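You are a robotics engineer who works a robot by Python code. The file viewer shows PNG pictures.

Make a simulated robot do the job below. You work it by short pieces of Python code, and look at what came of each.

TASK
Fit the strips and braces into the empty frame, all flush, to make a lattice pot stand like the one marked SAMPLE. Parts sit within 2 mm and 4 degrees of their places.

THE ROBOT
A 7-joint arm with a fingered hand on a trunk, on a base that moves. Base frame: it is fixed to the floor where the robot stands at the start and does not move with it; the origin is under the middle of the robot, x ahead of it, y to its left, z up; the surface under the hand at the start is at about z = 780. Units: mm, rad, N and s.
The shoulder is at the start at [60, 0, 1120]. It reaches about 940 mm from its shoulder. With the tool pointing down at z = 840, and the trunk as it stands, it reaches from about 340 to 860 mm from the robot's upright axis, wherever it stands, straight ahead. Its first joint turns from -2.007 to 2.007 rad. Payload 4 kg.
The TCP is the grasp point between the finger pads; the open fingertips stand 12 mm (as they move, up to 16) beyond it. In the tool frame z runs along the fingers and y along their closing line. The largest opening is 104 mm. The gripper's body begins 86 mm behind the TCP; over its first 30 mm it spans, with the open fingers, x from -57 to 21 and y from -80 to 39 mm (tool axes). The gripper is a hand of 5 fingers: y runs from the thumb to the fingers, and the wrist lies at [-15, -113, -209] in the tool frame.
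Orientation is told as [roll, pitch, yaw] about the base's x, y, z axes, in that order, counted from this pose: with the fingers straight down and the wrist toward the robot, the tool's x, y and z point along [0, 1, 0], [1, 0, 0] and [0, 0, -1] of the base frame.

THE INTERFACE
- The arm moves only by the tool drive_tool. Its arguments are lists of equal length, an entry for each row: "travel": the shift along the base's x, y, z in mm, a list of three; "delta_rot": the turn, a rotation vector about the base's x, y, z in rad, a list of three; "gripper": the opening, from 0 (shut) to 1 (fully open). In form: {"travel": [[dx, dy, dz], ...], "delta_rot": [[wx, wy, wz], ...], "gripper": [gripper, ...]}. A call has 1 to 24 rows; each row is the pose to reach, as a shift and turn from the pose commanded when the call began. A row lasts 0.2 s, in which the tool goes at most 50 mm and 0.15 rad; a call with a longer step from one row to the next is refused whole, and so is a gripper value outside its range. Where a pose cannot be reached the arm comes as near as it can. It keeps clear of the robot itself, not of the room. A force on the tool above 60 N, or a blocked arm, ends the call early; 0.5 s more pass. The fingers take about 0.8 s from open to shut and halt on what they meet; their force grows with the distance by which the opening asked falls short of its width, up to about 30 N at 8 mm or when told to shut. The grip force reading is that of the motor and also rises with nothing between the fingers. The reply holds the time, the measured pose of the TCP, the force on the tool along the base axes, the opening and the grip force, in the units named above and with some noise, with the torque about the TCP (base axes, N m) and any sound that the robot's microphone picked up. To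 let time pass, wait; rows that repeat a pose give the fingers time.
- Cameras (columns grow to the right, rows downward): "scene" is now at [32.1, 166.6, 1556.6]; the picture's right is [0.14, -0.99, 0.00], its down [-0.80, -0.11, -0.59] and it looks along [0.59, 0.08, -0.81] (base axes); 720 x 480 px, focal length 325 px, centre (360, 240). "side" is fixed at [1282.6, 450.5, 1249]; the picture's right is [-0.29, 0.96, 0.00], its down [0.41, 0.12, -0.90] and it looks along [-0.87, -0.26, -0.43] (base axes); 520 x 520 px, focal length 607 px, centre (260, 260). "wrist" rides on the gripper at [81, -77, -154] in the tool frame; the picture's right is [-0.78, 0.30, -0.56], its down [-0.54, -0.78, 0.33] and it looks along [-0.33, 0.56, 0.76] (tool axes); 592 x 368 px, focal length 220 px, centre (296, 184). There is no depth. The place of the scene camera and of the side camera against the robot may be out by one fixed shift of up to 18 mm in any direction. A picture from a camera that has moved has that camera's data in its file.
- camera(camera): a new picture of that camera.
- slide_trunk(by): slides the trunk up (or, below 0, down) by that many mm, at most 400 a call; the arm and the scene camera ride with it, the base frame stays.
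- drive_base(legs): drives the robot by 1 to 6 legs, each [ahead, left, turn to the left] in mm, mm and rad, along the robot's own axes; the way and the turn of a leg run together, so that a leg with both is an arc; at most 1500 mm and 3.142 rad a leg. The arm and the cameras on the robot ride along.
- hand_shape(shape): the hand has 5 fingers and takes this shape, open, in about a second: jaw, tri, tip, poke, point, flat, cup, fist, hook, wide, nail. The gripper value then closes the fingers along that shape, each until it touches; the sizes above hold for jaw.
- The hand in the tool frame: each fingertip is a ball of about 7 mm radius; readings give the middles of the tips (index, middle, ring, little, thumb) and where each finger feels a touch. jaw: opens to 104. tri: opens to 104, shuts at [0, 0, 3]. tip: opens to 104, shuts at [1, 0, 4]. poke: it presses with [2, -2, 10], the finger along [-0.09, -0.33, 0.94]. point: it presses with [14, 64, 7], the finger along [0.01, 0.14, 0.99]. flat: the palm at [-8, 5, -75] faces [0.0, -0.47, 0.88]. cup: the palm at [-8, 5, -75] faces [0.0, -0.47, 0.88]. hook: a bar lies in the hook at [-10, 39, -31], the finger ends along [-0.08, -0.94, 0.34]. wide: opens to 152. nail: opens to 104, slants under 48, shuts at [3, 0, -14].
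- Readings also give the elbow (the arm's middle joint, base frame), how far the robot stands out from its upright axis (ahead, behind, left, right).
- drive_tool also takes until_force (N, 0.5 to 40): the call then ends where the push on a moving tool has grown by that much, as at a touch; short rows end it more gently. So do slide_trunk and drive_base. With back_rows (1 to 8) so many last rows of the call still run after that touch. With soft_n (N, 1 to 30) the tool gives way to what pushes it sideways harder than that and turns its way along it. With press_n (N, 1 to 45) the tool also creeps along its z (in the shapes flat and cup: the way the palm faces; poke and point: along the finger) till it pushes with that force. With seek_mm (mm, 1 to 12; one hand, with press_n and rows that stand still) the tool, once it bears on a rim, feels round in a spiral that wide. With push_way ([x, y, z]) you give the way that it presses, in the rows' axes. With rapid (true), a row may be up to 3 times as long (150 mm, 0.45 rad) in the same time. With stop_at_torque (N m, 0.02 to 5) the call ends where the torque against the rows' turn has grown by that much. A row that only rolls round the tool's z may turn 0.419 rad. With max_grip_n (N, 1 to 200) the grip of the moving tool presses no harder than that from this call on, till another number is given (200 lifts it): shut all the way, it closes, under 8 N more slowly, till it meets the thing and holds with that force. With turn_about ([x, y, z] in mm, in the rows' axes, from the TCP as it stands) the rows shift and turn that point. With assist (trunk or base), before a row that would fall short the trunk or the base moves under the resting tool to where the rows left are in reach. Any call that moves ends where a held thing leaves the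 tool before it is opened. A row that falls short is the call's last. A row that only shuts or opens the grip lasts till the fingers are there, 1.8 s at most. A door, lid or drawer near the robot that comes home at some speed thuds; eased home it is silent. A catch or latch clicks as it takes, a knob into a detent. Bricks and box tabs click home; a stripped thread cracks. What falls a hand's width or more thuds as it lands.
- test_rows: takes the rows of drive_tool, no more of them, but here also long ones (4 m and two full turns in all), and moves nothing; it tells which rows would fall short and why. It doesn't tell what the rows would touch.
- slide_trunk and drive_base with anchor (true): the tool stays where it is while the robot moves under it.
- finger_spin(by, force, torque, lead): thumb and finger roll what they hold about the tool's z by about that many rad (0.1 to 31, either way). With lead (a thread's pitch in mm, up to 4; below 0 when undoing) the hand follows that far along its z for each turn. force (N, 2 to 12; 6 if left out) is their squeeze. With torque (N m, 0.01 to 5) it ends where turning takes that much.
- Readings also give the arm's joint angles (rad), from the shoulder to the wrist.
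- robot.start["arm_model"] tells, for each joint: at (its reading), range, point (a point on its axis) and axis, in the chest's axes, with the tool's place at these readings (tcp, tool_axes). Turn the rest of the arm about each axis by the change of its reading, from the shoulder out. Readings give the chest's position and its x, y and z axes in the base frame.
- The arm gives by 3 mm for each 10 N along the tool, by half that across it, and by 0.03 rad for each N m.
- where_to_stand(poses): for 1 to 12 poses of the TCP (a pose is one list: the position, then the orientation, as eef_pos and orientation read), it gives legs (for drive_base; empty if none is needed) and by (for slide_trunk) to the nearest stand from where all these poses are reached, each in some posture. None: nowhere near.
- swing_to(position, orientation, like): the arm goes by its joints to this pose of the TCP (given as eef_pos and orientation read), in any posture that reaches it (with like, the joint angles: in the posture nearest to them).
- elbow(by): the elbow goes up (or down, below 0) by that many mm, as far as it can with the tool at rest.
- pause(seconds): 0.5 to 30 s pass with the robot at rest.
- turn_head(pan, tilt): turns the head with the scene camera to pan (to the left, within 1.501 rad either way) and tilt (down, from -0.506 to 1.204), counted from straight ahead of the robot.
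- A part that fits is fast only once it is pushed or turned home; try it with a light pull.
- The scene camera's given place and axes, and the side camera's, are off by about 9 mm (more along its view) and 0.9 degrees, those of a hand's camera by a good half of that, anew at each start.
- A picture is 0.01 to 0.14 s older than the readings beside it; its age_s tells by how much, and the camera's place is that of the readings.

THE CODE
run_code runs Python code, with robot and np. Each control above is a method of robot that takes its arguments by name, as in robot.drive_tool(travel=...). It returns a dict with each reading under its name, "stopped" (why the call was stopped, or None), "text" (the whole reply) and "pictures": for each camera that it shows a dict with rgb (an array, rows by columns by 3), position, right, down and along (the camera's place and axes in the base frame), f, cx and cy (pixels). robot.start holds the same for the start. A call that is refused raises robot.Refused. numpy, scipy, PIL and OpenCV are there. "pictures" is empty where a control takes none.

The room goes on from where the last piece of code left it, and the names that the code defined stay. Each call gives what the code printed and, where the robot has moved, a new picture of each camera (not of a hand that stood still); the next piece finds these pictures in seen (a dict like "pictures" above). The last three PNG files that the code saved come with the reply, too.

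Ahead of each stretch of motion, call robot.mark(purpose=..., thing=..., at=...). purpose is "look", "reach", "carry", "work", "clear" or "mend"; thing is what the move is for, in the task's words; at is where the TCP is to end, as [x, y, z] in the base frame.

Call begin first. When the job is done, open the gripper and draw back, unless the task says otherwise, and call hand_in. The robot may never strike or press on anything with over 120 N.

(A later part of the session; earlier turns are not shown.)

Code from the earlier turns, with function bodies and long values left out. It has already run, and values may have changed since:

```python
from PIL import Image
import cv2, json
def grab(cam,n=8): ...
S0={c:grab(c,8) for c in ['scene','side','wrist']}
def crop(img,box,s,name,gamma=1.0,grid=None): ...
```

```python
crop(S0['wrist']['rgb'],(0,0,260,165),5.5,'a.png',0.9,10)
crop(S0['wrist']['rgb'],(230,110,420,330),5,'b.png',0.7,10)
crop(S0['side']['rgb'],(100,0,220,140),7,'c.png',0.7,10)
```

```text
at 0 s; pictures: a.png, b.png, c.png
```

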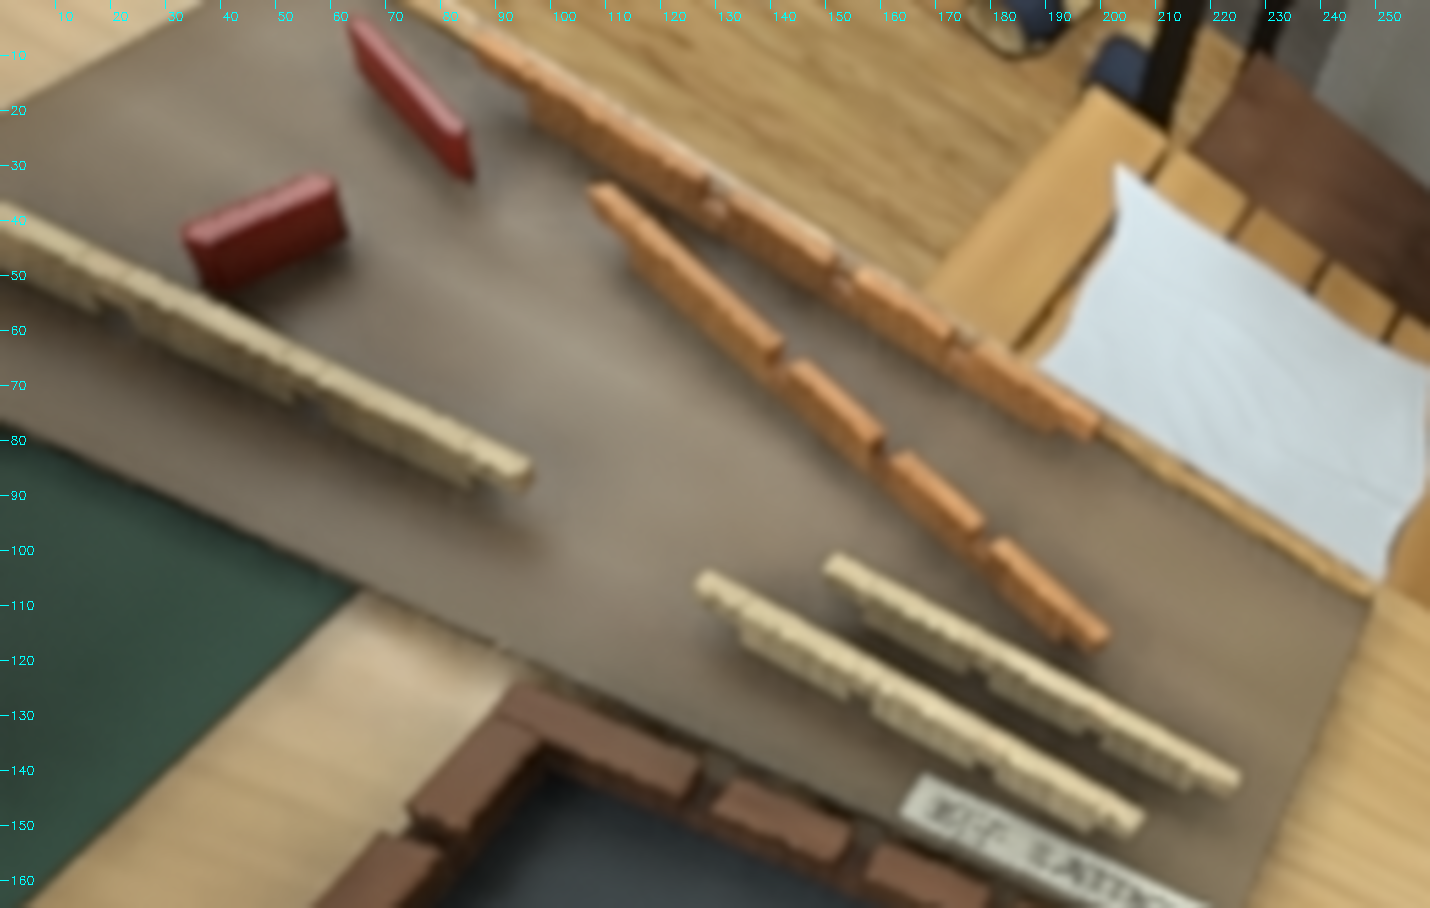

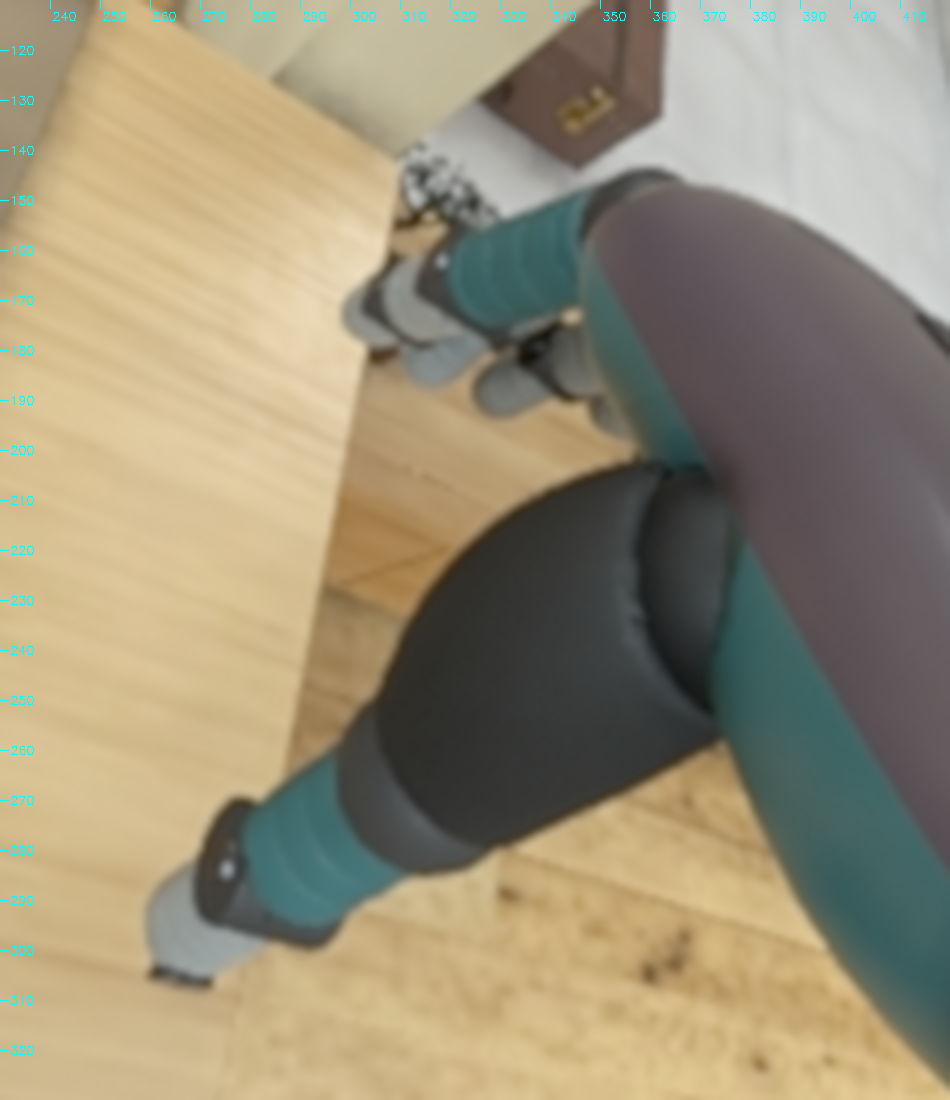

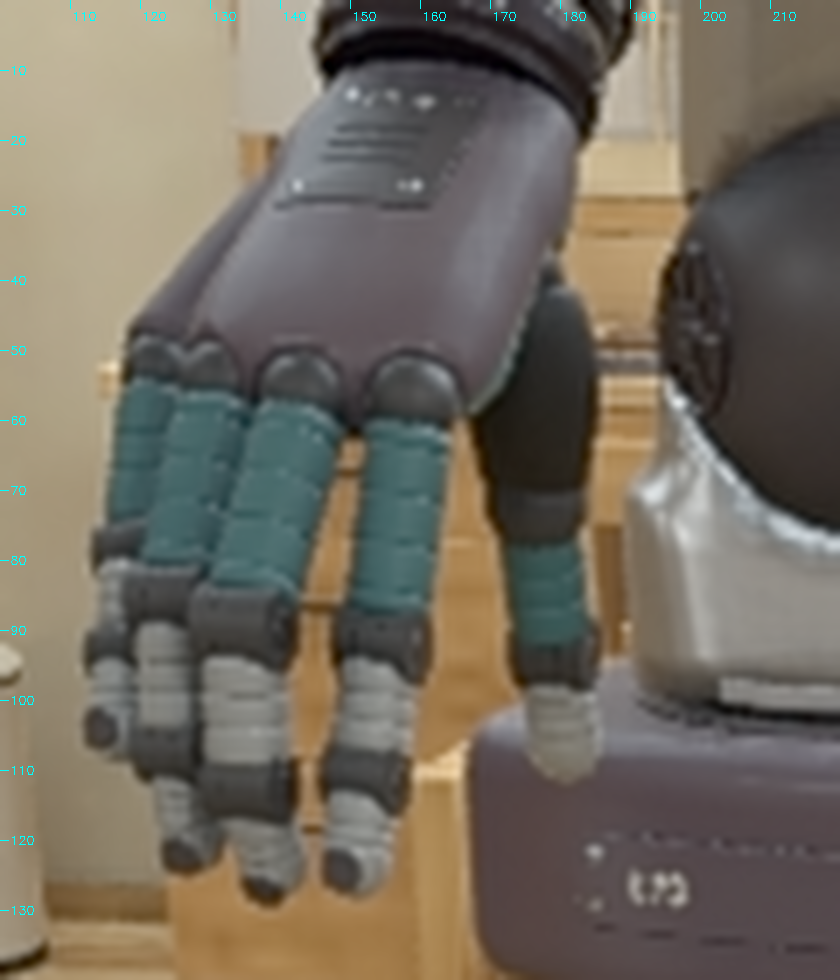

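```python
from scipy.spatial.transform import Rotation as Rot
from scipy.optimize import least_squares
import os
print(os.cpu_count())
def cam_of(p):
    R=np.stack([p['right'],p['down'],p['along']],1).astype(float)
    U,_,Vt=np.linalg.svd(R); R=U@Vt
    return dict(c=np.array(p['position'],float),R=R,f=p['f'],cx=p['cx'],cy=p['cy'])
def adj(cam,d):
    q=dict(cam); q['c']=cam['c']+cam['R']@np.asarray(d[:3]); q['R']=cam['R']@Rot.from_rotvec(d[3:6]).as_matrix(); return q
def proj(cam,X):
    Y=(np.atleast_2d(X)-cam['c'])@cam['R']
    return np.stack([cam['cx']+cam['f']*Y[:,0]/Y[:,2],cam['cy']+cam['f']*Y[:,1]/Y[:,2]],1)
def ray(cam,uv):
    d=cam['R']@np.array([(uv[0]-cam['cx'])/cam['f'],(uv[1]-cam['cy'])/cam['f'],1]); return d/np.linalg.norm(d)
def onz(cam,uv,z):
    d=ray(cam,uv); return cam['c']+d*(z-cam['c'][2])/d[2]
R0=np.array([[0,1,0],[1,0,0],[0,0,-1.]]).T
def toolR(o): return Rot.from_euler('xyz',o).as_matrix()@R0
C0={k:cam_of(S0[k]) for k in S0}
def cv_(x0,y0,s,pts): return [None if p is None else (x0+p[0]/s,y0+p[1]/s) for p in pts]
# frame top: far-left, far-right, near-right, near-left, outer then inner
fr={'scene':cv_(318,228,12,[(110,125),(992,115),(1052,660),(85,668),(168,171),(945,158),(982,597),(147,607)]),
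 'side':cv_(168,265,8,[(1290,540),(63,440),(258,66),(1320,141),(1218,487),(160,405),(308,100),(1245,166)]),
 'wrist':cv_(10,115,6,[(502,52),(1258,378),(1066,843),(50,548),(530,121),(1200,405),(1040,768),(184,516)])}
def tri(cams,uvs):
    A=np.zeros((3,3));b=np.zeros(3)
    for c,uv in zip(cams,uvs):
        d=ray(c,uv);M=np.eye(3)-np.outer(d,d);A+=M;b+=M@c['c']
    return np.linalg.solve(A,b)
for i in range(8):
    print(i,[np.round(onz(C0[k],fr[k][i],806),1) for k in fr], np.round(tri([C0[k] for k in fr],[fr[k][i] for k in fr]),1))
st=robot.start
T=toolR(st['orientation']); tips=np.array(st['fingertips'])@T.T+np.array(st['eef_pos'])
for k in C0: print(k,np.round(proj(C0[k],tips),1).tolist())
```

```text
2
0 [array([570.9, 335.5, 806. ]), array([582.1, 338.6, 806. ]), array([577. , 329.1, 806. ])] [576.8 335.4 800.6]
1 [array([602.8, 126.1, 806. ]), array([611.8, 125.6, 806. ]), array([611. , 120.2, 806. ])] [608.7 123.3 803.3]
2 [array([456.3, 103.8, 806. ]), array([465.2, 103.8, 806. ]), array([458.6,  96.4, 806. ])] [458.7 100.2 802.5]
3 [array([425.6, 312.2, 806. ]), array([435.7, 316.6, 806. ]), array([429.9, 308.1, 806. ])] [428.9 313.  800.8]
4 [array([559.4, 319.2, 806. ]), array([568.8, 323.4, 806. ]), array([564.1, 312.5, 806. ])] [564.1 319.2 801. ]
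5 [array([588.5, 136.4, 806. ]), array([595.7, 137.3, 806. ]), array([591.9, 130.8, 806. ])] [591.7 134.1 803.1]
6 [array([469.9, 119.9, 806. ]), array([476.5, 119.1, 806. ]), array([473.2, 112.9, 806. ])] [472.5 116.6 803.5]
7 [array([442.4, 301.7, 806. ]), array([450.4, 304.5, 806. ]), array([445.5, 296.2, 806. ])] [444.9 301.4 801.7]
scene [[439.3, 190.3], [447.5, 191.5], [455.8, 190.9], [466.2, 185.7], [443.2, 234.3]]
side [[146.6, 120.1], [134.6, 120.9], [123.5, 117.1], [112.2, 101.8], [177.4, 102.9]]
wrist [[307.2, 169.1], [319.2, 178.7], [333.1, 185.7], [357.5, 189.9], [270.5, 295.0]]
at 0 s; pictures: none, as the robot has not moved
```

```python
from scipy.ndimage import map_coordinates, gaussian_filter
def Rz(a): return np.array([[np.cos(a),-np.sin(a),0],[np.sin(a),np.cos(a),0],[0,0,1.]])
# local axes: a = length, b = across, z = up, origin at top centre
def prism_edges(poly,b0,b1):
    E=[];n=len(poly)
    for i in range(n):
        (a0,z0),(a1,z1)=poly[i],poly[(i+1)%n]
        E.append([(a0,b0,z0),(a1,b0,z1)]);E.append([(a0,b1,z0),(a1,b1,z1)]);E.append([(a0,b0,z0),(a0,b1,z0)])
    return E
def strip_local(L,Li,T,H,ht,notches,nw,nd,up):
    h=L/2;hi=Li/2
    ns=sorted(notches)
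    if up:
        poly=[(-h,0)]
        for n in ns: poly+=[(n-nw/2,0),(n-nw/2,-nd),(n+nw/2,-nd),(n+nw/2,0)]
        poly+=[(h,0),(h,-ht),(hi,-ht),(hi,-H),(-hi,-H),(-hi,-ht),(-h,-ht)]
    else:
        poly=[(-h,0),(h,0),(h,-ht),(hi,-ht),(hi,-H)]
        for n in ns[::-1]: poly+=[(n+nw/2,-H),(n+nw/2,-H+nd),(n-nw/2,-H+nd),(n-nw/2,-H)]
        poly+=[(-hi,-H),(-hi,-ht),(-h,-ht)]
    B=[[(-h,-T/2,-ht),(-hi,T/2,0)],[(hi,-T/2,-ht),(h,T/2,0)]]
    xs=[-hi]+[v for n in ns for v in(n-nw/2,n+nw/2)]+[hi]
    for i in range(len(xs)-1):
        if i%2==0: B.append([(xs[i],-T/2,-H),(xs[i+1],T/2,0)])
        elif up: B.append([(xs[i],-T/2,-H),(xs[i+1],T/2,-nd)])
        else: B.append([(xs[i],-T/2,-H+nd),(xs[i+1],T/2,0)])
    return np.array(prism_edges(poly,-T/2,T/2),float),np.array(B,float)
def frame_local(g):
    L,W,t,H,nw,nd,bt=g['L'],g['W'],g['t'],g['H'],g['nw'],g['nd'],g['bt']
    na=[g['a0']-g['p'],g['a0'],g['a0']+g['p']]; nb=[g['b0']-g['q']/2,g['b0']+g['q']/2]
    E=[];B=[]
    def wall(ns,ho,hi,d0,d1,sw):
        f=(lambda a,b,z:(b,a,z)) if sw else (lambda a,b,z:(a,b,z))
        for d,h in((d0,ho),(d1,hi)):
            xs=[-h]+[v for n in ns for v in(n-nw/2,n+nw/2)]+[h]
            for i in range(len(xs)-1):
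                z=0 if i%2==0 else -nd
                E.append([f(xs[i],d,z),f(xs[i+1],d,z)])
            for x in xs[1:-1]: E.append([f(x,d,0),f(x,d,-nd)])
            E.append([f(-h,d,-H),f(h,d,-H)])
        E.append([f(-ho,d0,-H-bt),f(ho,d0,-H-bt)])
        xs=[-ho]+[v for n in ns for v in(n-nw/2,n+nw/2)]+[ho]
        for x in xs[1:-1]:
            E.append([f(x,d0,0),f(x,d1,0)]);E.append([f(x,d0,-nd),f(x,d1,-nd)])
        for i in range(len(xs)-1):
            B.append([f(xs[i],min(d0,d1),-H),f(xs[i+1],max(d0,d1),0 if i%2==0 else -nd)])
    for s in(1,-1):
        wall(na,L/2,L/2-t,s*W/2,s*(W/2-t),False); wall(nb,W/2,W/2-t,s*L/2,s*(L/2-t),True)
        for s2 in(1,-1): E.append([(s*L/2,s2*W/2,0),(s*L/2,s2*W/2,-H-bt)])
    B.append([(-L/2,-W/2,-H-bt),(L/2,W/2,-H)])
    return np.array(E,float),np.array(B,float)
def brace_local(g):
    h=g['BL']/2;T=g['BT']/2;H=g['BH'];c=g['BC'];e=g['BE'];k=g['BK']
    ring=[(-h+c,-T),(h-c,-T),(h,-e),(h,e),(h-c,T),(-h+c,T),(-h,e),(-h,-e)]
    E=[]
    for i in range(8):
        a,b=ring[i],ring[(i+1)%8]
        E.append([(*a,-k),(*b,-k)]);E.append([(*a,-H+k),(*b,-H+k)]);E.append([(*a,-k),(*a,-H+k)])
    B=[[(-h+c,-T,-H),(h-c,T,-k)],[(-h+c/2,-(T+e)/2,-H),(h-c/2,(T+e)/2,-k)],[(-h,-e,-H),(h,e,-k)]]
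    return np.array(E,float),np.array(B,float)
def local(kind,g):
    if kind=='F': return frame_local(g)
    if kind=='O': return strip_local(g['OL'],g['OLi'],g['T'],g['SH'],g['ht'],[g['a0']-g['p'],g['a0'],g['a0']+g['p']],g['snw'],g['snd'],True)
    if kind=='P': return strip_local(g['PL'],g['PLi'],g['T'],g['SH'],g['ht'],[g['pb0']-g['q']/2,g['pb0']+g['q']/2],g['snw'],g['snd'],False)
    if kind=='B': return brace_local(g)
def visible(X,c,objs,eps=0.15):
    vis=np.ones(len(X),bool)
    for (R,o,B) in objs:
        x=(X-o)@R; cc=(c-o)@R; d=cc-x
        d=np.where(np.abs(d)<1e-9,1e-9,d)
        for lo,hi in B:
            t0=(lo+eps-x)/d;t1=(hi-eps-x)/d
            tn=np.minimum(t0,t1).max(1);tf=np.maximum(t0,t1).min(1)
            vis&=~((tn<tf)&(tf>0)&(tn<1))
    return vis
def samples(cam,parts,step=1.5,endpx=1.2,shape=None):
    # parts: name -> (E local,B local,R,o)
    objs=[(R,o,B) for (E,B,R,o) in parts.values()]
    out={}
    for nm,(E,B,R,o) in parts.items():
        Ew=E@R.T+o
        ok=((Ew-cam['c'])@cam['R'][:,2]).min(1)>20
        p0=proj(cam,Ew[:,0]);p1=proj(cam,Ew[:,1]);ln=np.linalg.norm(p1-p0,axis=1)
        I=[];Tt=[]
        for i in range(len(E)):
            if not ok[i] or ln[i]<2*endpx+0.3 or ln[i]>2000: continue
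            n=max(1,int((ln[i]-2*endpx)/step))
            t=(endpx+(np.arange(n)+.5)/n*(ln[i]-2*endpx))/ln[i]
            I+= [i]*n;Tt+=list(t)
        I=np.array(I,int);Tt=np.array(Tt)
        if len(I)==0: continue
        X=Ew[I,0]*(1-Tt[:,None])+Ew[I,1]*Tt[:,None]
        v=visible(X,cam['c'],objs)
        uv=proj(cam,X)
        if shape is not None: v&=(uv[:,0]>4)&(uv[:,1]>4)&(uv[:,0]<shape[1]-4)&(uv[:,1]<shape[0]-4)
        d=(p1-p0)[I]/ln[I][:,None]
        out[nm]=dict(I=I[v],t=Tt[v],uv=uv[v],n=np.stack([-d[v,1],d[v,0]],1))
    return out
def find_edges(img,uv,n,r=2.0,thr=3.0):
    s=np.arange(-r-1,r+1.01,0.25)
    tn=np.stack([n[:,1],-n[:,0]],1)
    prof=0
    for k in(-0.7,0,0.7):
        Pp=uv[:,None,:]+s[None,:,None]*n[:,None,:]+k*tn[:,None,:]
        prof=prof+np.stack([map_coordinates(img[...,c],[Pp[...,1]-.5,Pp[...,0]-.5],order=3,prefilter=False,mode='nearest') for c in range(3)],-1)/3
    G=np.linalg.norm(prof[:,4:]-prof[:,:-4],axis=2); ss=s[2:-2]
    pk=(G[:,1:-1]>=G[:,:-2])&(G[:,1:-1]>G[:,2:])&(G[:,1:-1]>thr)
    sc=np.where(pk,np.sqrt(G[:,1:-1])*np.exp(-0.5*(ss[1:-1]/(r*0.6))**2),0)
    j=sc.argmax(1)+1;ii=np.arange(len(uv));ok=sc.max(1)>0
    a,b,c=G[ii,j-1],G[ii,j],G[ii,j+1]
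    off=ss[j]+0.25*0.5*(a-c)/np.minimum(a-2*b+c,-1e-6)
    return off,b,ok
def overlay(img,cam,parts,box,s,name,gamma=0.8,pts=None):
    b=crop(img,box,s,None,gamma,10)
    sm=samples(cam,parts,step=2.5/s,endpx=0.0)
    for nm,d in sm.items():
        for u in d['uv']:
            X=int((u[0]-box[0])*s);Y=int((u[1]-box[1])*s)
            if 0<=X<b.shape[1] and 0<=Y<b.shape[0]: b[Y,X]=(0,255,255) if nm=='F' else (0,0,255) if nm[0]!='B' else (0,255,0)
    if pts is not None:
        for u,r in pts: cv2.circle(b,(int((u[0]-box[0])*s),int((u[1]-box[1])*s)),int(r*s),(255,0,255),1)
    if name: Image.fromarray(b).save(name)
    return b
# point BA first
ends={ # top centre of both ends; first = the +y end
 'O1':{'scene':cv_(262,180,10,[(447,128),(1080,270)]),'side':cv_(160,335,6,[(1408,570),(355,254)]),'wrist':cv_(0,0,5.5,[(597,186),(1105,638)])},
 'O2':{'scene':cv_(262,180,10,[(300,66),(950,64)]),'side':[(449.3,457.5),(239.5,435.2)],'wrist':cv_(0,0,5.5,[(478,35),(1100,425)])},
 'P1':{'scene':cv_(262,180,10,[(720,421),(1222,440)]),'side':cv_(160,335,6,[(923,135),(238,55)]),'wrist':cv_(0,0,5.5,[(700,576),(1142,820)])},
 'P2':{'scene':cv_(262,180,10,[(808,348),(1299,350)]),'side':cv_(160,335,6,[(793,208),(76,140)]),'wrist':cv_(0,0,5.5,[(828,560),(1240,778)])},
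 'P3':{'scene':cv_(262,180,10,[(55,424),(552,408)]),'side':cv_(340,350,7,[(985,165),(105,100)]),'wrist':[None,(96.5,85)]},
 'B1':{'scene':cv_(262,180,10,[(297,255),(258,368)]),'side':cv_(340,350,7,[(638,372),(654,208)]),'wrist':cv_(0,0,5.5,[(332,180),(185,240)])},
 'B2':{'scene':cv_(262,180,10,[(226,115),(345,158)]),'side':cv_(340,350,7,[(900,660),(600,540)]),'wrist':cv_(0,0,5.5,[(352,18),(466,135)])}}
K=['scene','side','wrist']
obs=[];X0=[]
for i in range(8):
    o={k:fr[k][i] for k in K};obs.append(o)
for nm in ends:
    for j in range(2): obs.append({k:ends[nm][k][j] for k in K if ends[nm][k][j] is not None})
X0=np.array([tri([C0[k] for k in o],list(o.values())) for o in obs])
tipobs={'side':[(151,123),(138.7,124),(127.2,120),(115.7,104),(180.5,106)],'wrist':[(305,173),(317,181),(331,187),None,(268,296)]}
def res(x):
    cams={k:adj(C0[k],x[6*i:6*i+6]) for i,k in enumerate(K)}
    X=x[18:].reshape(-1,3);r=[]
    for o,p in zip(obs,X):
        for k,uv in o.items(): r+=list((proj(cams[k],p)[0]-uv)/0.5)
    for k in tipobs:
        for p,uv in zip(tips,tipobs[k]):
            if uv: r+=list((proj(cams[k],p)[0]-uv)/1.2)
    for i,(a,b) in enumerate([(9,.01),(9,.01),(3,.005)]): r+=list(x[6*i:6*i+3]/a)+list(x[6*i+3:6*i+6]/b)
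    r+=list((X[:8,2]-X[:8,2].mean())/.2)+list((X[8:18,2]-X[8:18,2].mean())/.2)
    return np.array(r)
sol=least_squares(res,np.r_[np.zeros(18),X0.ravel()],loss='soft_l1')
np.set_printoptions(precision=3,suppress=True,linewidth=160)
print(sol.x[:18].reshape(3,6)); Xs=sol.x[18:].reshape(-1,3); print(Xs, np.std(sol.fun))
for i,nm in enumerate(ends):
    a,b=Xs[8+2*i],Xs[9+2*i];print(nm,(a+b)/2,np.linalg.norm(a-b),np.degrees(np.arctan2(*(a-b)[[1,0]])))
```

```text
[[  6.247  -2.268  -8.554   0.006  -0.001   0.003]
 [-12.057  -1.439   9.469   0.006   0.007  -0.004]
 [  2.393  -1.181  -3.304   0.006  -0.001   0.002]]
[[578.246 330.814 811.862]
 [610.263 120.892 811.927]
 [460.599  98.189 811.86 ]
 [431.018 309.097 811.869]
 [565.575 314.969 811.865]
 [593.446 131.993 811.912]
 [474.59  114.403 811.917]
 [446.717 297.405 811.901]
 [749.342 432.933 810.537]
 [715.237 222.571 810.476]
 [774.135 489.028 810.451]
 [804.052 277.138 810.425]
 [641.485 322.826 810.505]
 [654.543 173.139 810.473]
 [674.354 302.645 810.468]
 [694.799 153.074 810.481]
 [615.396 523.711 810.452]
 [641.356 374.49  810.501]
 [690.846 468.011 809.884]
 [644.624 468.859 809.869]
 [748.269 507.646 809.746]
 [734.974 463.885 810.467]] 0.4671390878856166
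O1 [732.289 327.752 810.506] 213.10813155922406 80.79088554484717
O2 [789.093 383.083 810.438] 213.99177505335697 98.03664413869966
P1 [648.014 247.982 810.489] 150.25587172669972 94.98574923193567
P2 [684.577 227.859 810.475] 150.9623685582144 97.78348338394939
P3 [628.376 449.1   810.477] 151.46227114068998 99.8689858646055
B1 [667.735 468.435 809.876] 46.23009223401785 -1.05146489134016
B2 [741.621 485.765 810.106] 45.74170192949068 73.10111234422774
at 0 s; pictures: none, as the robot has not moved
```

```python
G=dict(L=213,W=151,t=14,H=16,nw=8,nd=8,bt=8,a0=10.5,p=43,b0=0,q=43,OL=213,OLi=183,PL=151,PLi=121,T=7,SH=16,ht=8,snw=8,snd=8,pb0=0,BL=46,BT=7,BH=16,BC=3,BE=0.7,BK=0.5)
PAR=dict(G)
def setpose(P,nm,c,yaw):
    P[nm+'.x'],P[nm+'.y'],P[nm+'.z']=c;P[nm+'.yaw']=yaw
Fc=Xs[:4].mean(0);d=(Xs[0]+Xs[3]-Xs[1]-Xs[2]);setpose(PAR,'F',Fc,np.arctan2(d[1],d[0]))
for i,nm in enumerate(ends):
    a,b=Xs[8+2*i],Xs[9+2*i];yaw=np.arctan2(*(a-b)[[1,0]])
    if nm[0]=='O': yaw-=np.pi
    setpose(PAR,nm,(a+b)/2,yaw)
for i,k in enumerate(K):
    for j in range(6): PAR[f'{k}.{j}']=sol.x[6*i+j]
NAMES=['F','O1','O2','P1','P2','P3','B1','B2']
_cache={}
def getlocal(kind,P):
    key=(kind,)+tuple(P[k] for k in G)
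    if key not in _cache:
        if len(_cache)>3000:_cache.clear()
        _cache[key]=local(kind,P)
    return _cache[key]
def pose_of(P,nm):
    R=Rz(P[nm+'.yaw'])@Rot.from_rotvec([P.get(nm+'.rx',0),P.get(nm+'.ry',0),0]).as_matrix()
    return R,np.array([P[nm+'.x'],P[nm+'.y'],P[nm+'.z']])
def vparts(P,v):
    # v['parts']: display name -> pose key
    return {nm:(*getlocal(nm[0],P),*pose_of(P,key)) for nm,key in v['parts'].items()}
def vcam(P,v):
    c=adj(v['cam'],[P[f"{v['kind']}.{j}"] for j in range(6)])
    if v['id']+'.0' in P: c=adj(c,[P[f"{v['id']}.{j}"] for j in range(6)])
    return c
def mkview(pic,kind,id,parts,masks=(),use=None,w=1.0):
    img=np.asarray(pic['rgb']).astype(float)
    return dict(img=img,sm=np.stack([gaussian_filter(img[...,c],0.4) for c in range(3)],-1),cam=cam_of(pic),kind=kind,id=id,parts=dict(parts),masks=list(masks),use=use,w=w)
def measure(P,v,r,thr=3.0):
    cam=vcam(P,v);parts=vparts(P,v)
    sm=samples(cam,parts,shape=v['img'].shape)
    alluv=np.concatenate([d['uv'] for d in sm.values()]) if sm else np.zeros((0,2))
    M=[]
    for nm,d in sm.items():
        if v['use'] is not None and nm not in v['use']: continue
        if len(d['I'])==0: continue
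        keep=np.ones(len(d['I']),bool)
        for poly in v['masks']:
            pl=np.array(poly,np.float32)
            keep&=np.array([cv2.pointPolygonTest(pl,(float(u[0]),float(u[1])),False)<0 for u in d['uv']])
        off,gm,ok=find_edges(v['sm'],d['uv'],d['n'],r,thr)
        keep&=ok
        if keep.sum()==0: continue
        M.append(dict(nm=nm,I=d['I'][keep],t=d['t'][keep],n=d['n'][keep],uv=(d['uv']+off[:,None]*d['n'])[keep],w=np.sqrt(np.minimum(gm[keep],20)/20)*v['w']))
    return M
def vres(P,v,M):
    cam=vcam(P,v);out=[]
    for m in M:
        E,B=getlocal(m['nm'][0],P);R,o=pose_of(P,v['parts'][m['nm']])
        X=(E[m['I'],0]*(1-m['t'][:,None])+E[m['I'],1]*m['t'][:,None])@R.T+o
        out.append(((proj(cam,X)-m['uv'])*m['n']).sum(1)*m['w'])
    return np.concatenate(out) if out else np.zeros(0)
def fit(P,views,free,prior=None,extra=None,rs=(2.5,2,1.5,1.2),sig=0.8,verbose=True):
    P=dict(P);prior=prior or {}
    scale=np.array([0.01 if (k.split('.')[-1] in('yaw','rx','ry','3','4','5') and '.' in k) else 1 for k in free])
    for r in rs:
        Ms=[measure(P,v,r) for v in views]
        def rr(x):
            Q=dict(P);Q.update(zip(free,x))
            e=np.concatenate([vres(Q,v,M) for v,M in zip(views,Ms)])
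            pr=[(Q[k]-m)/s for k,(m,s) in prior.items()]
            if extra: pr=pr+list(extra(Q))
            return e,np.array(pr)
        x=np.array([P[k] for k in free],float)
        for it in range(3):
            e,pr=rr(x);w=1/np.sqrt(1+(e/0.35)**2)/sig
            f0=np.r_[e*w,pr];J=np.zeros((len(f0),len(x)))
            for j in range(len(x)):
                y=x.copy();y[j]+=0.02*scale[j];e2,p2=rr(y);J[:,j]=(np.r_[e2*w,p2]-f0)/0.02
            A=J.T@J+1e-4*np.eye(len(x))
            x=x-np.linalg.solve(A,J.T@f0)*scale
        P.update(zip(free,x))
    e,pr=rr(x)
    sd=dict(zip(free,np.sqrt(np.diag(np.linalg.inv(A)))*scale))
    if verbose: print('n',len(e),'mad',round(float(np.median(np.abs(e))),3),'prior chi2',round(float((pr**2).sum()),1))
    return P,sd
allp={n:n for n in NAMES}
V0=[mkview(S0['scene'],'scene','s0',allp,masks=[[(262,224),(276,222.5),(287,228),(290,245),(262,245)]]),
    mkview(S0['side'],'side','d0',allp,masks=[[(150,448.5),(510,480),(510,510),(150,500)]]),
    mkview(S0['wrist'],'wrist','w0',allp)]
camprior={}
for k,(a,b) in zip(K,[(9,.01),(9,.01),(3,.005)]):
    for j in range(6): camprior[f'{k}.{j}']=(0,a if j<3 else b)
def extra0(Q):
    r=[]
    for v in V0:
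        if v['kind'] in tipobs:
            c=vcam(Q,v)
            for p,uv in zip(tips,tipobs[v['kind']]):
                if uv: r+=list((proj(c,p)[0]-uv)/1.5)
    r+=[(Q[n+'.z']-Q['O1.z'])/0.05 for n in ['O2','P1','P2','P3']]+[(Q['B1.z']-Q['B2.z'])/0.05,(Q['B1.z']-Q['BH']-Q['O1.z']+Q['SH'])/0.1]
    return r
free=[k for k in PAR if k not in('BE','BK')]
prior=dict(camprior);prior.update({k:(G[k],3) for k in G})
import time;t0=time.time()
P1,sd=fit(PAR,V0,free,prior,extra0)
print(time.time()-t0)
print({k:round(P1[k],2) for k in G})
for n in NAMES: print(n,[round(P1[n+'.'+a],2) for a in 'xyz'],round(np.degrees(P1[n+'.yaw']),2))
for k in K: print(k,np.array([P1[f'{k}.{j}'] for j in range(6)]))
overlay(V0[1]['img'],vcam(P1,V0[1]),vparts(P1,V0[1]),(165,265,345,425),8,'a.png')
overlay(V0[1]['img'],vcam(P1,V0[1]),vparts(P1,V0[1]),(300,350,490,480),8,'b.png')
overlay(V0[2]['img'],vcam(P1,V0[2]),vparts(P1,V0[2]),(0,0,240,265),5,'c.png')
```

```text
n 5615 mad 0.179 prior chi2 16.0
4.388489246368408
{'L': np.float64(212.97), 'W': np.float64(150.09), 't': np.float64(13.75), 'H': np.float64(18.95), 'nw': np.float64(8.58), 'nd': np.float64(9.73), 'bt': np.float64(6.58), 'a0': np.float64(10.02), 'p': np.float64(43.33), 'b0': np.float64(-0.15), 'q': np.float64(43.42), 'OL': np.float64(212.6), 'OLi': np.float64(184.1), 'PL': np.float64(150.22), 'PLi': np.float64(121.73), 'T': np.float64(8.13), 'SH': np.float64(18.19), 'ht': np.float64(8.46), 'snw': np.float64(8.61), 'snd': np.float64(9.44), 'pb0': np.float64(0.18), 'BL': np.float64(47.86), 'BT': np.float64(5.31), 'BH': np.float64(18.35), 'BC': np.float64(3.83), 'BE': 0.7, 'BK': 0.5}
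F [np.float64(520.6), np.float64(214.06), np.float64(812.45)] 98.34
O1 [np.float64(733.75), np.float64(327.86), np.float64(810.03)] -99.83
O2 [np.float64(790.81), np.float64(383.62), np.float64(810.04)] -81.81
P1 [np.float64(648.56), np.float64(247.44), np.float64(810.05)] 94.67
P2 [np.float64(685.14), np.float64(227.74), np.float64(810.02)] 97.3
P3 [np.float64(628.7), np.float64(448.42), np.float64(810.04)] 99.77
B1 [np.float64(669.14), np.float64(467.77), np.float64(810.2)] -1.87
B2 [np.float64(742.06), np.float64(485.65), np.float64(810.2)] 72.55
scene [ 4.8    1.134 -4.865  0.01   0.001  0.002]
side [-8.921  2.822 10.222  0.011  0.003 -0.003]
wrist [ 1.699 -0.859 -2.881  0.007  0.     0.003]
at 0 s; pictures: a.png, b.png, c.png
```

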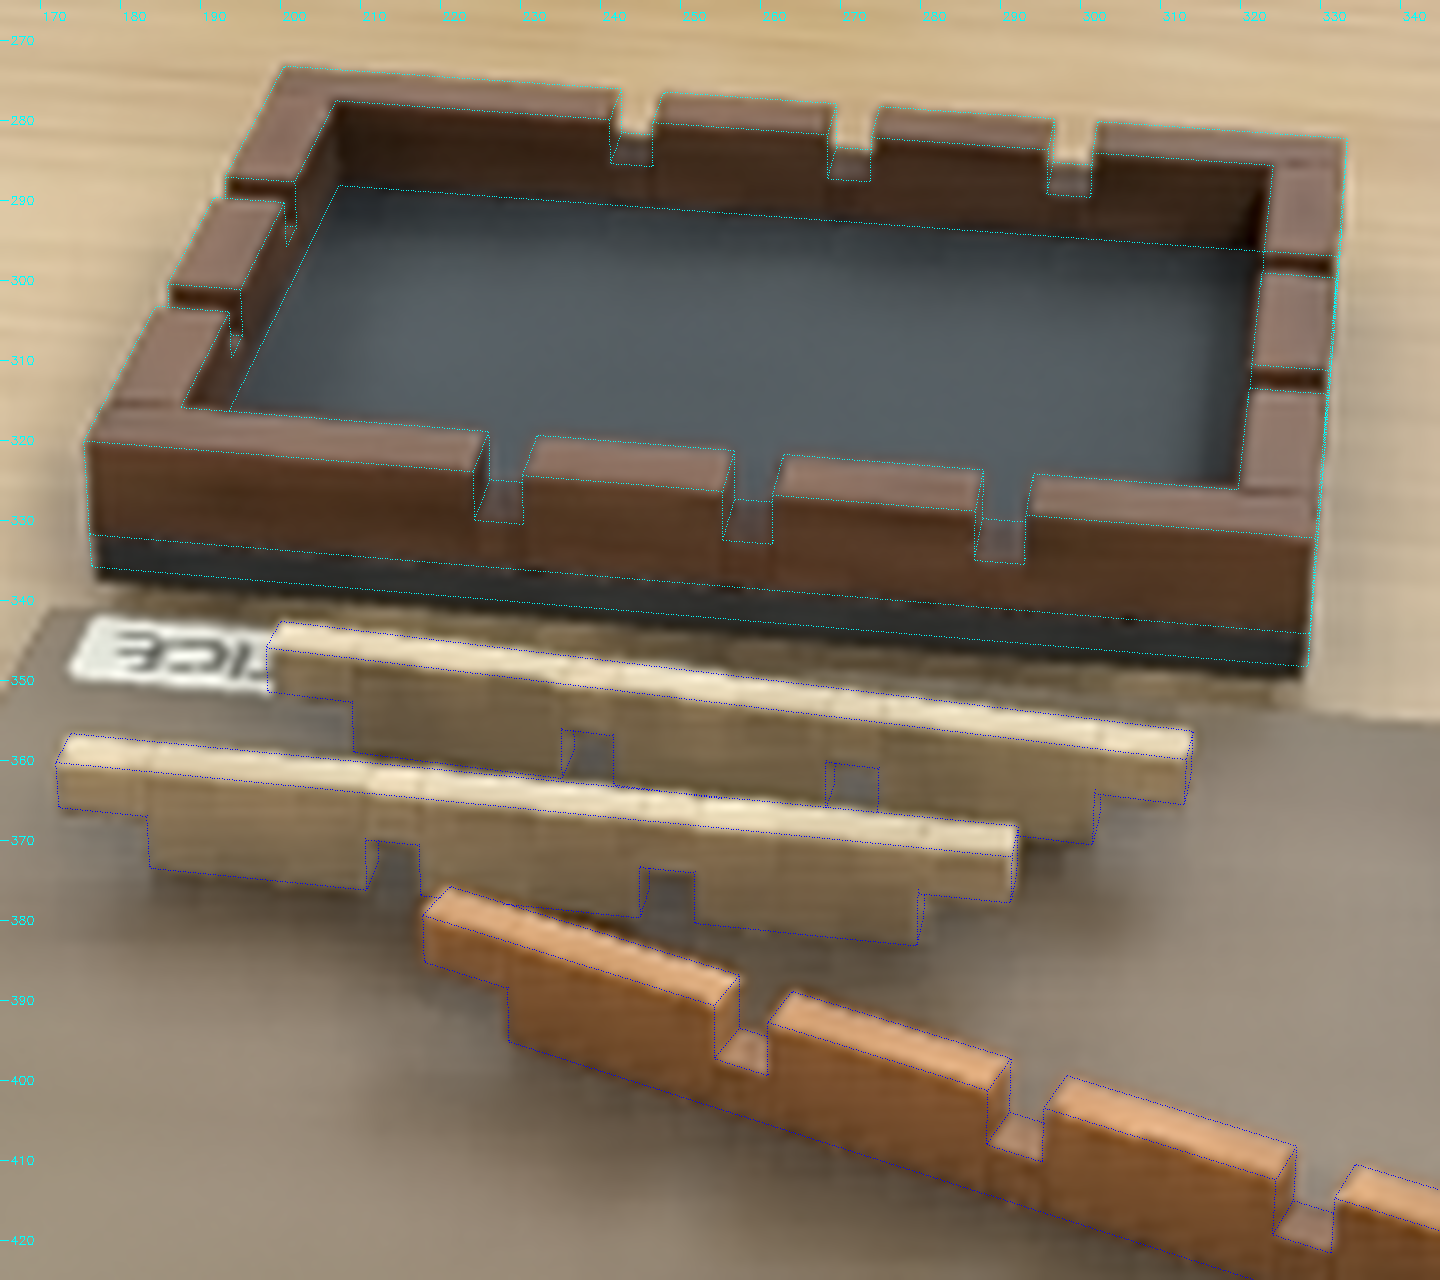

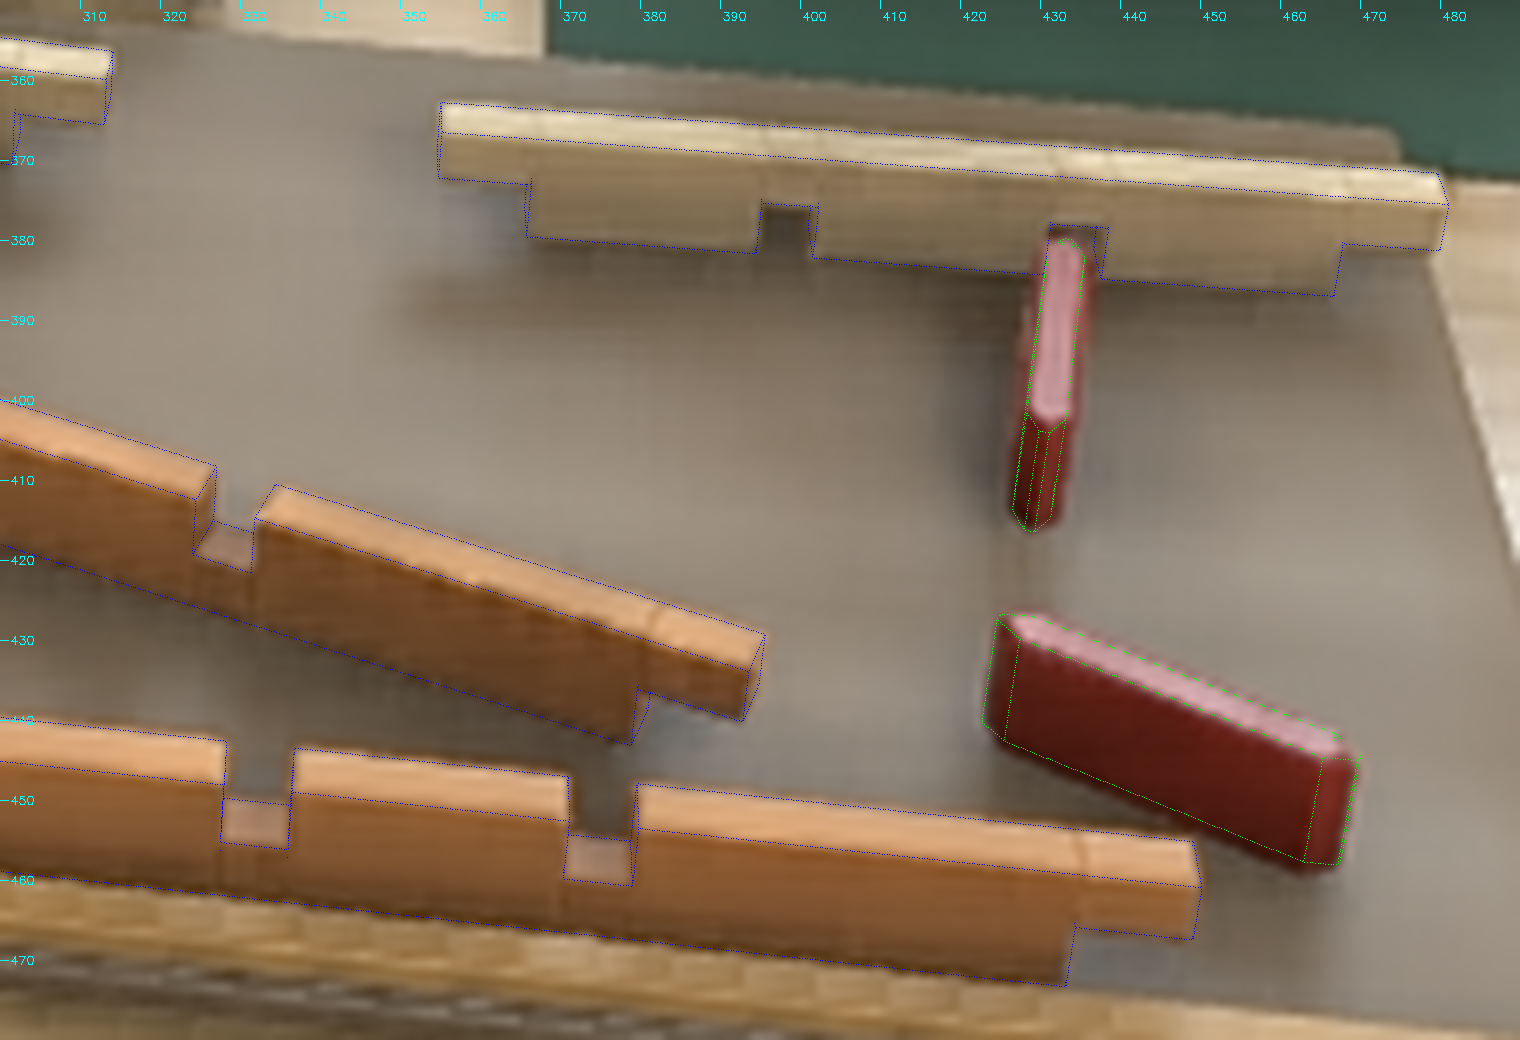

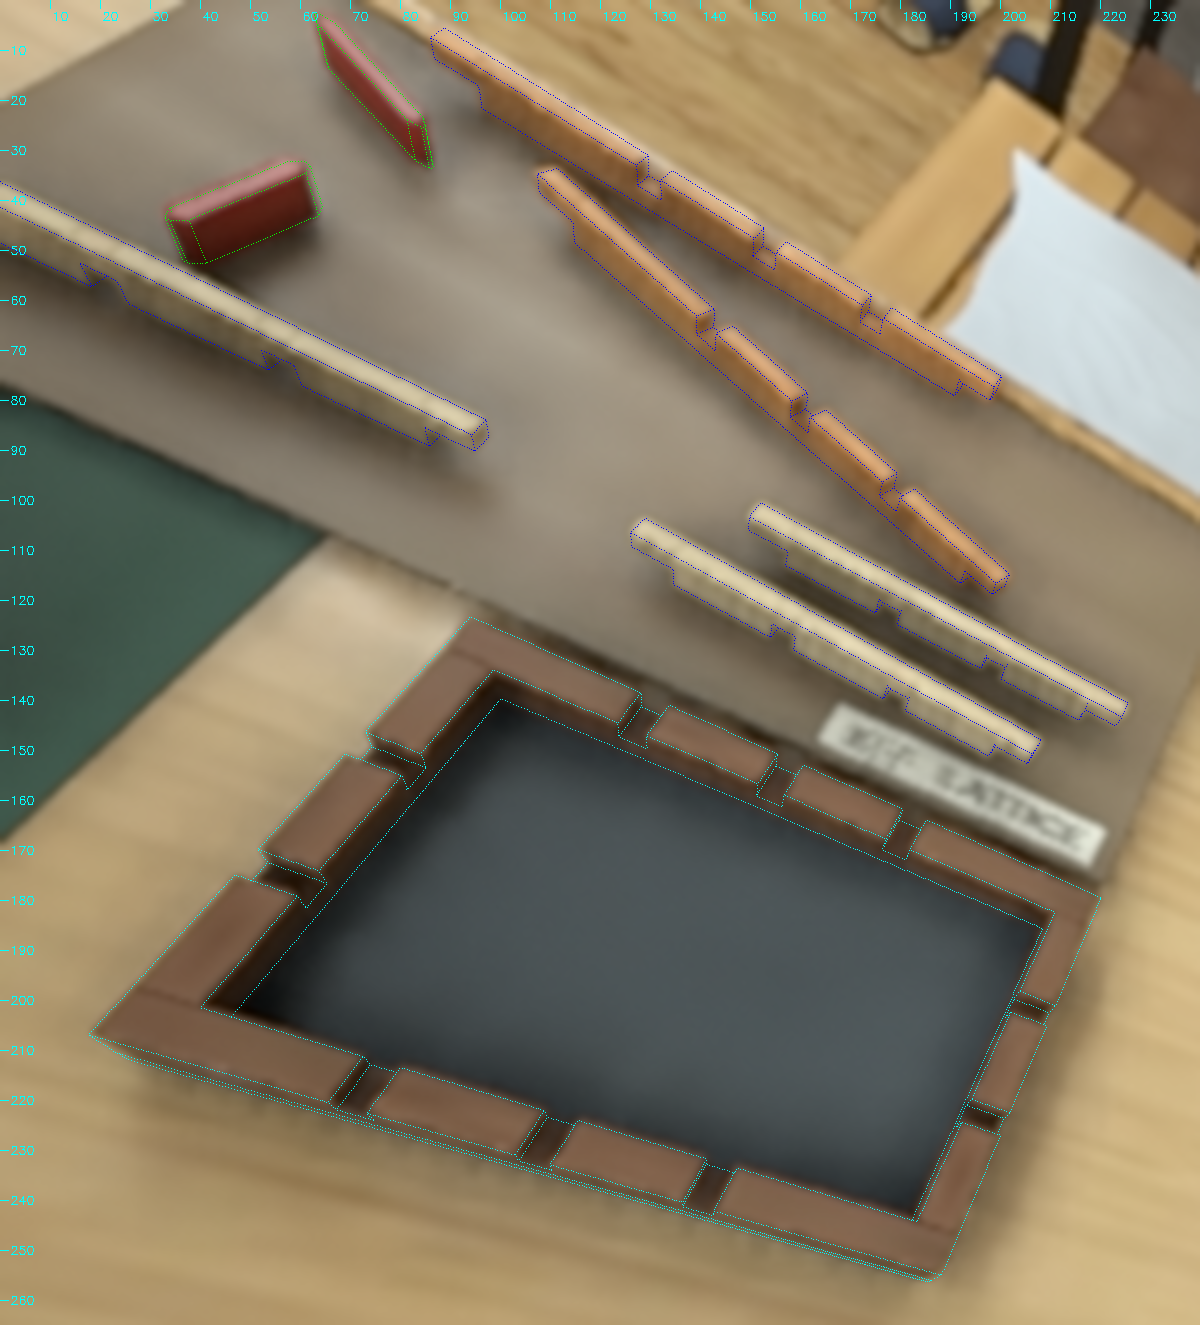

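```python
PAR=dict(P1);PAR['bt']=8.5;PAR['BT']=7.2;PAR['BK']=1.2;PAR['BH']=18.2
cs,cd=vcam(PAR,V0[0]),vcam(PAR,V0[1])
sc=cv_(215,215,10,[(592,85),(460,870),(80,1030),(265,300)])
sdp=cv_(390,180,7,[(272,440),(175,82),(615,470),(820,940)])
Sx=np.array([tri([cs,cd],[a,b]) for a,b in zip(sc,sdp)]);print(Sx)
a=(Sx[0]+Sx[3]-Sx[1]-Sx[2]);a/=np.linalg.norm(a)
b=(Sx[2]+Sx[3]-Sx[0]-Sx[1]);b-=a*(a@b);b/=np.linalg.norm(b)
RS=np.stack([a,b,np.cross(a,b)],1);oS=Sx.mean(0);print(RS,oS)
def slots(P):
    p,q,a0=P['p'],P['q'],P['a0']
    return {'O1':((0,q/2,0),0),'O2':((0,-q/2,0),0),'P1':((a0-p,0,0),np.pi/2),'P2':((a0,0,0),np.pi/2),'P3':((a0+p,0,0),np.pi/2),
      'B1':((a0+p/2,0,0),np.pi/4),'B2':((a0-p/2,0,0),-np.pi/4)}
def assembled(P,R,o):
    parts={'F':(*getlocal('F',P),R,o)}
    for nm,(c,y) in slots(P).items(): parts[nm]=(*getlocal(nm[0],P),R@Rz(y),o+R@np.array(c))
    return parts
overlay(V0[0]['img'],cs,assembled(PAR,RS,oS),(215,215,305,330),10,'a.png')
overlay(V0[1]['img'],cd,assembled(PAR,RS,oS),(390,180,520,350),7,'b.png')
overlay(V0[0]['img'],cs,assembled(PAR,*pose_of(PAR,'F')),(318,228,412,296),12,'c.png')
```

```text
[[517.958 443.977 932.44 ]
 [305.756 411.42  931.178]
 [293.452 521.769 842.274]
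 [505.71  555.009 837.303]]
[[ 0.988 -0.124 -0.091]
 [ 0.153  0.761  0.631]
 [-0.009 -0.637  0.771]] [405.719 483.044 885.799]
at 0 s; pictures: a.png, b.png, c.png
```

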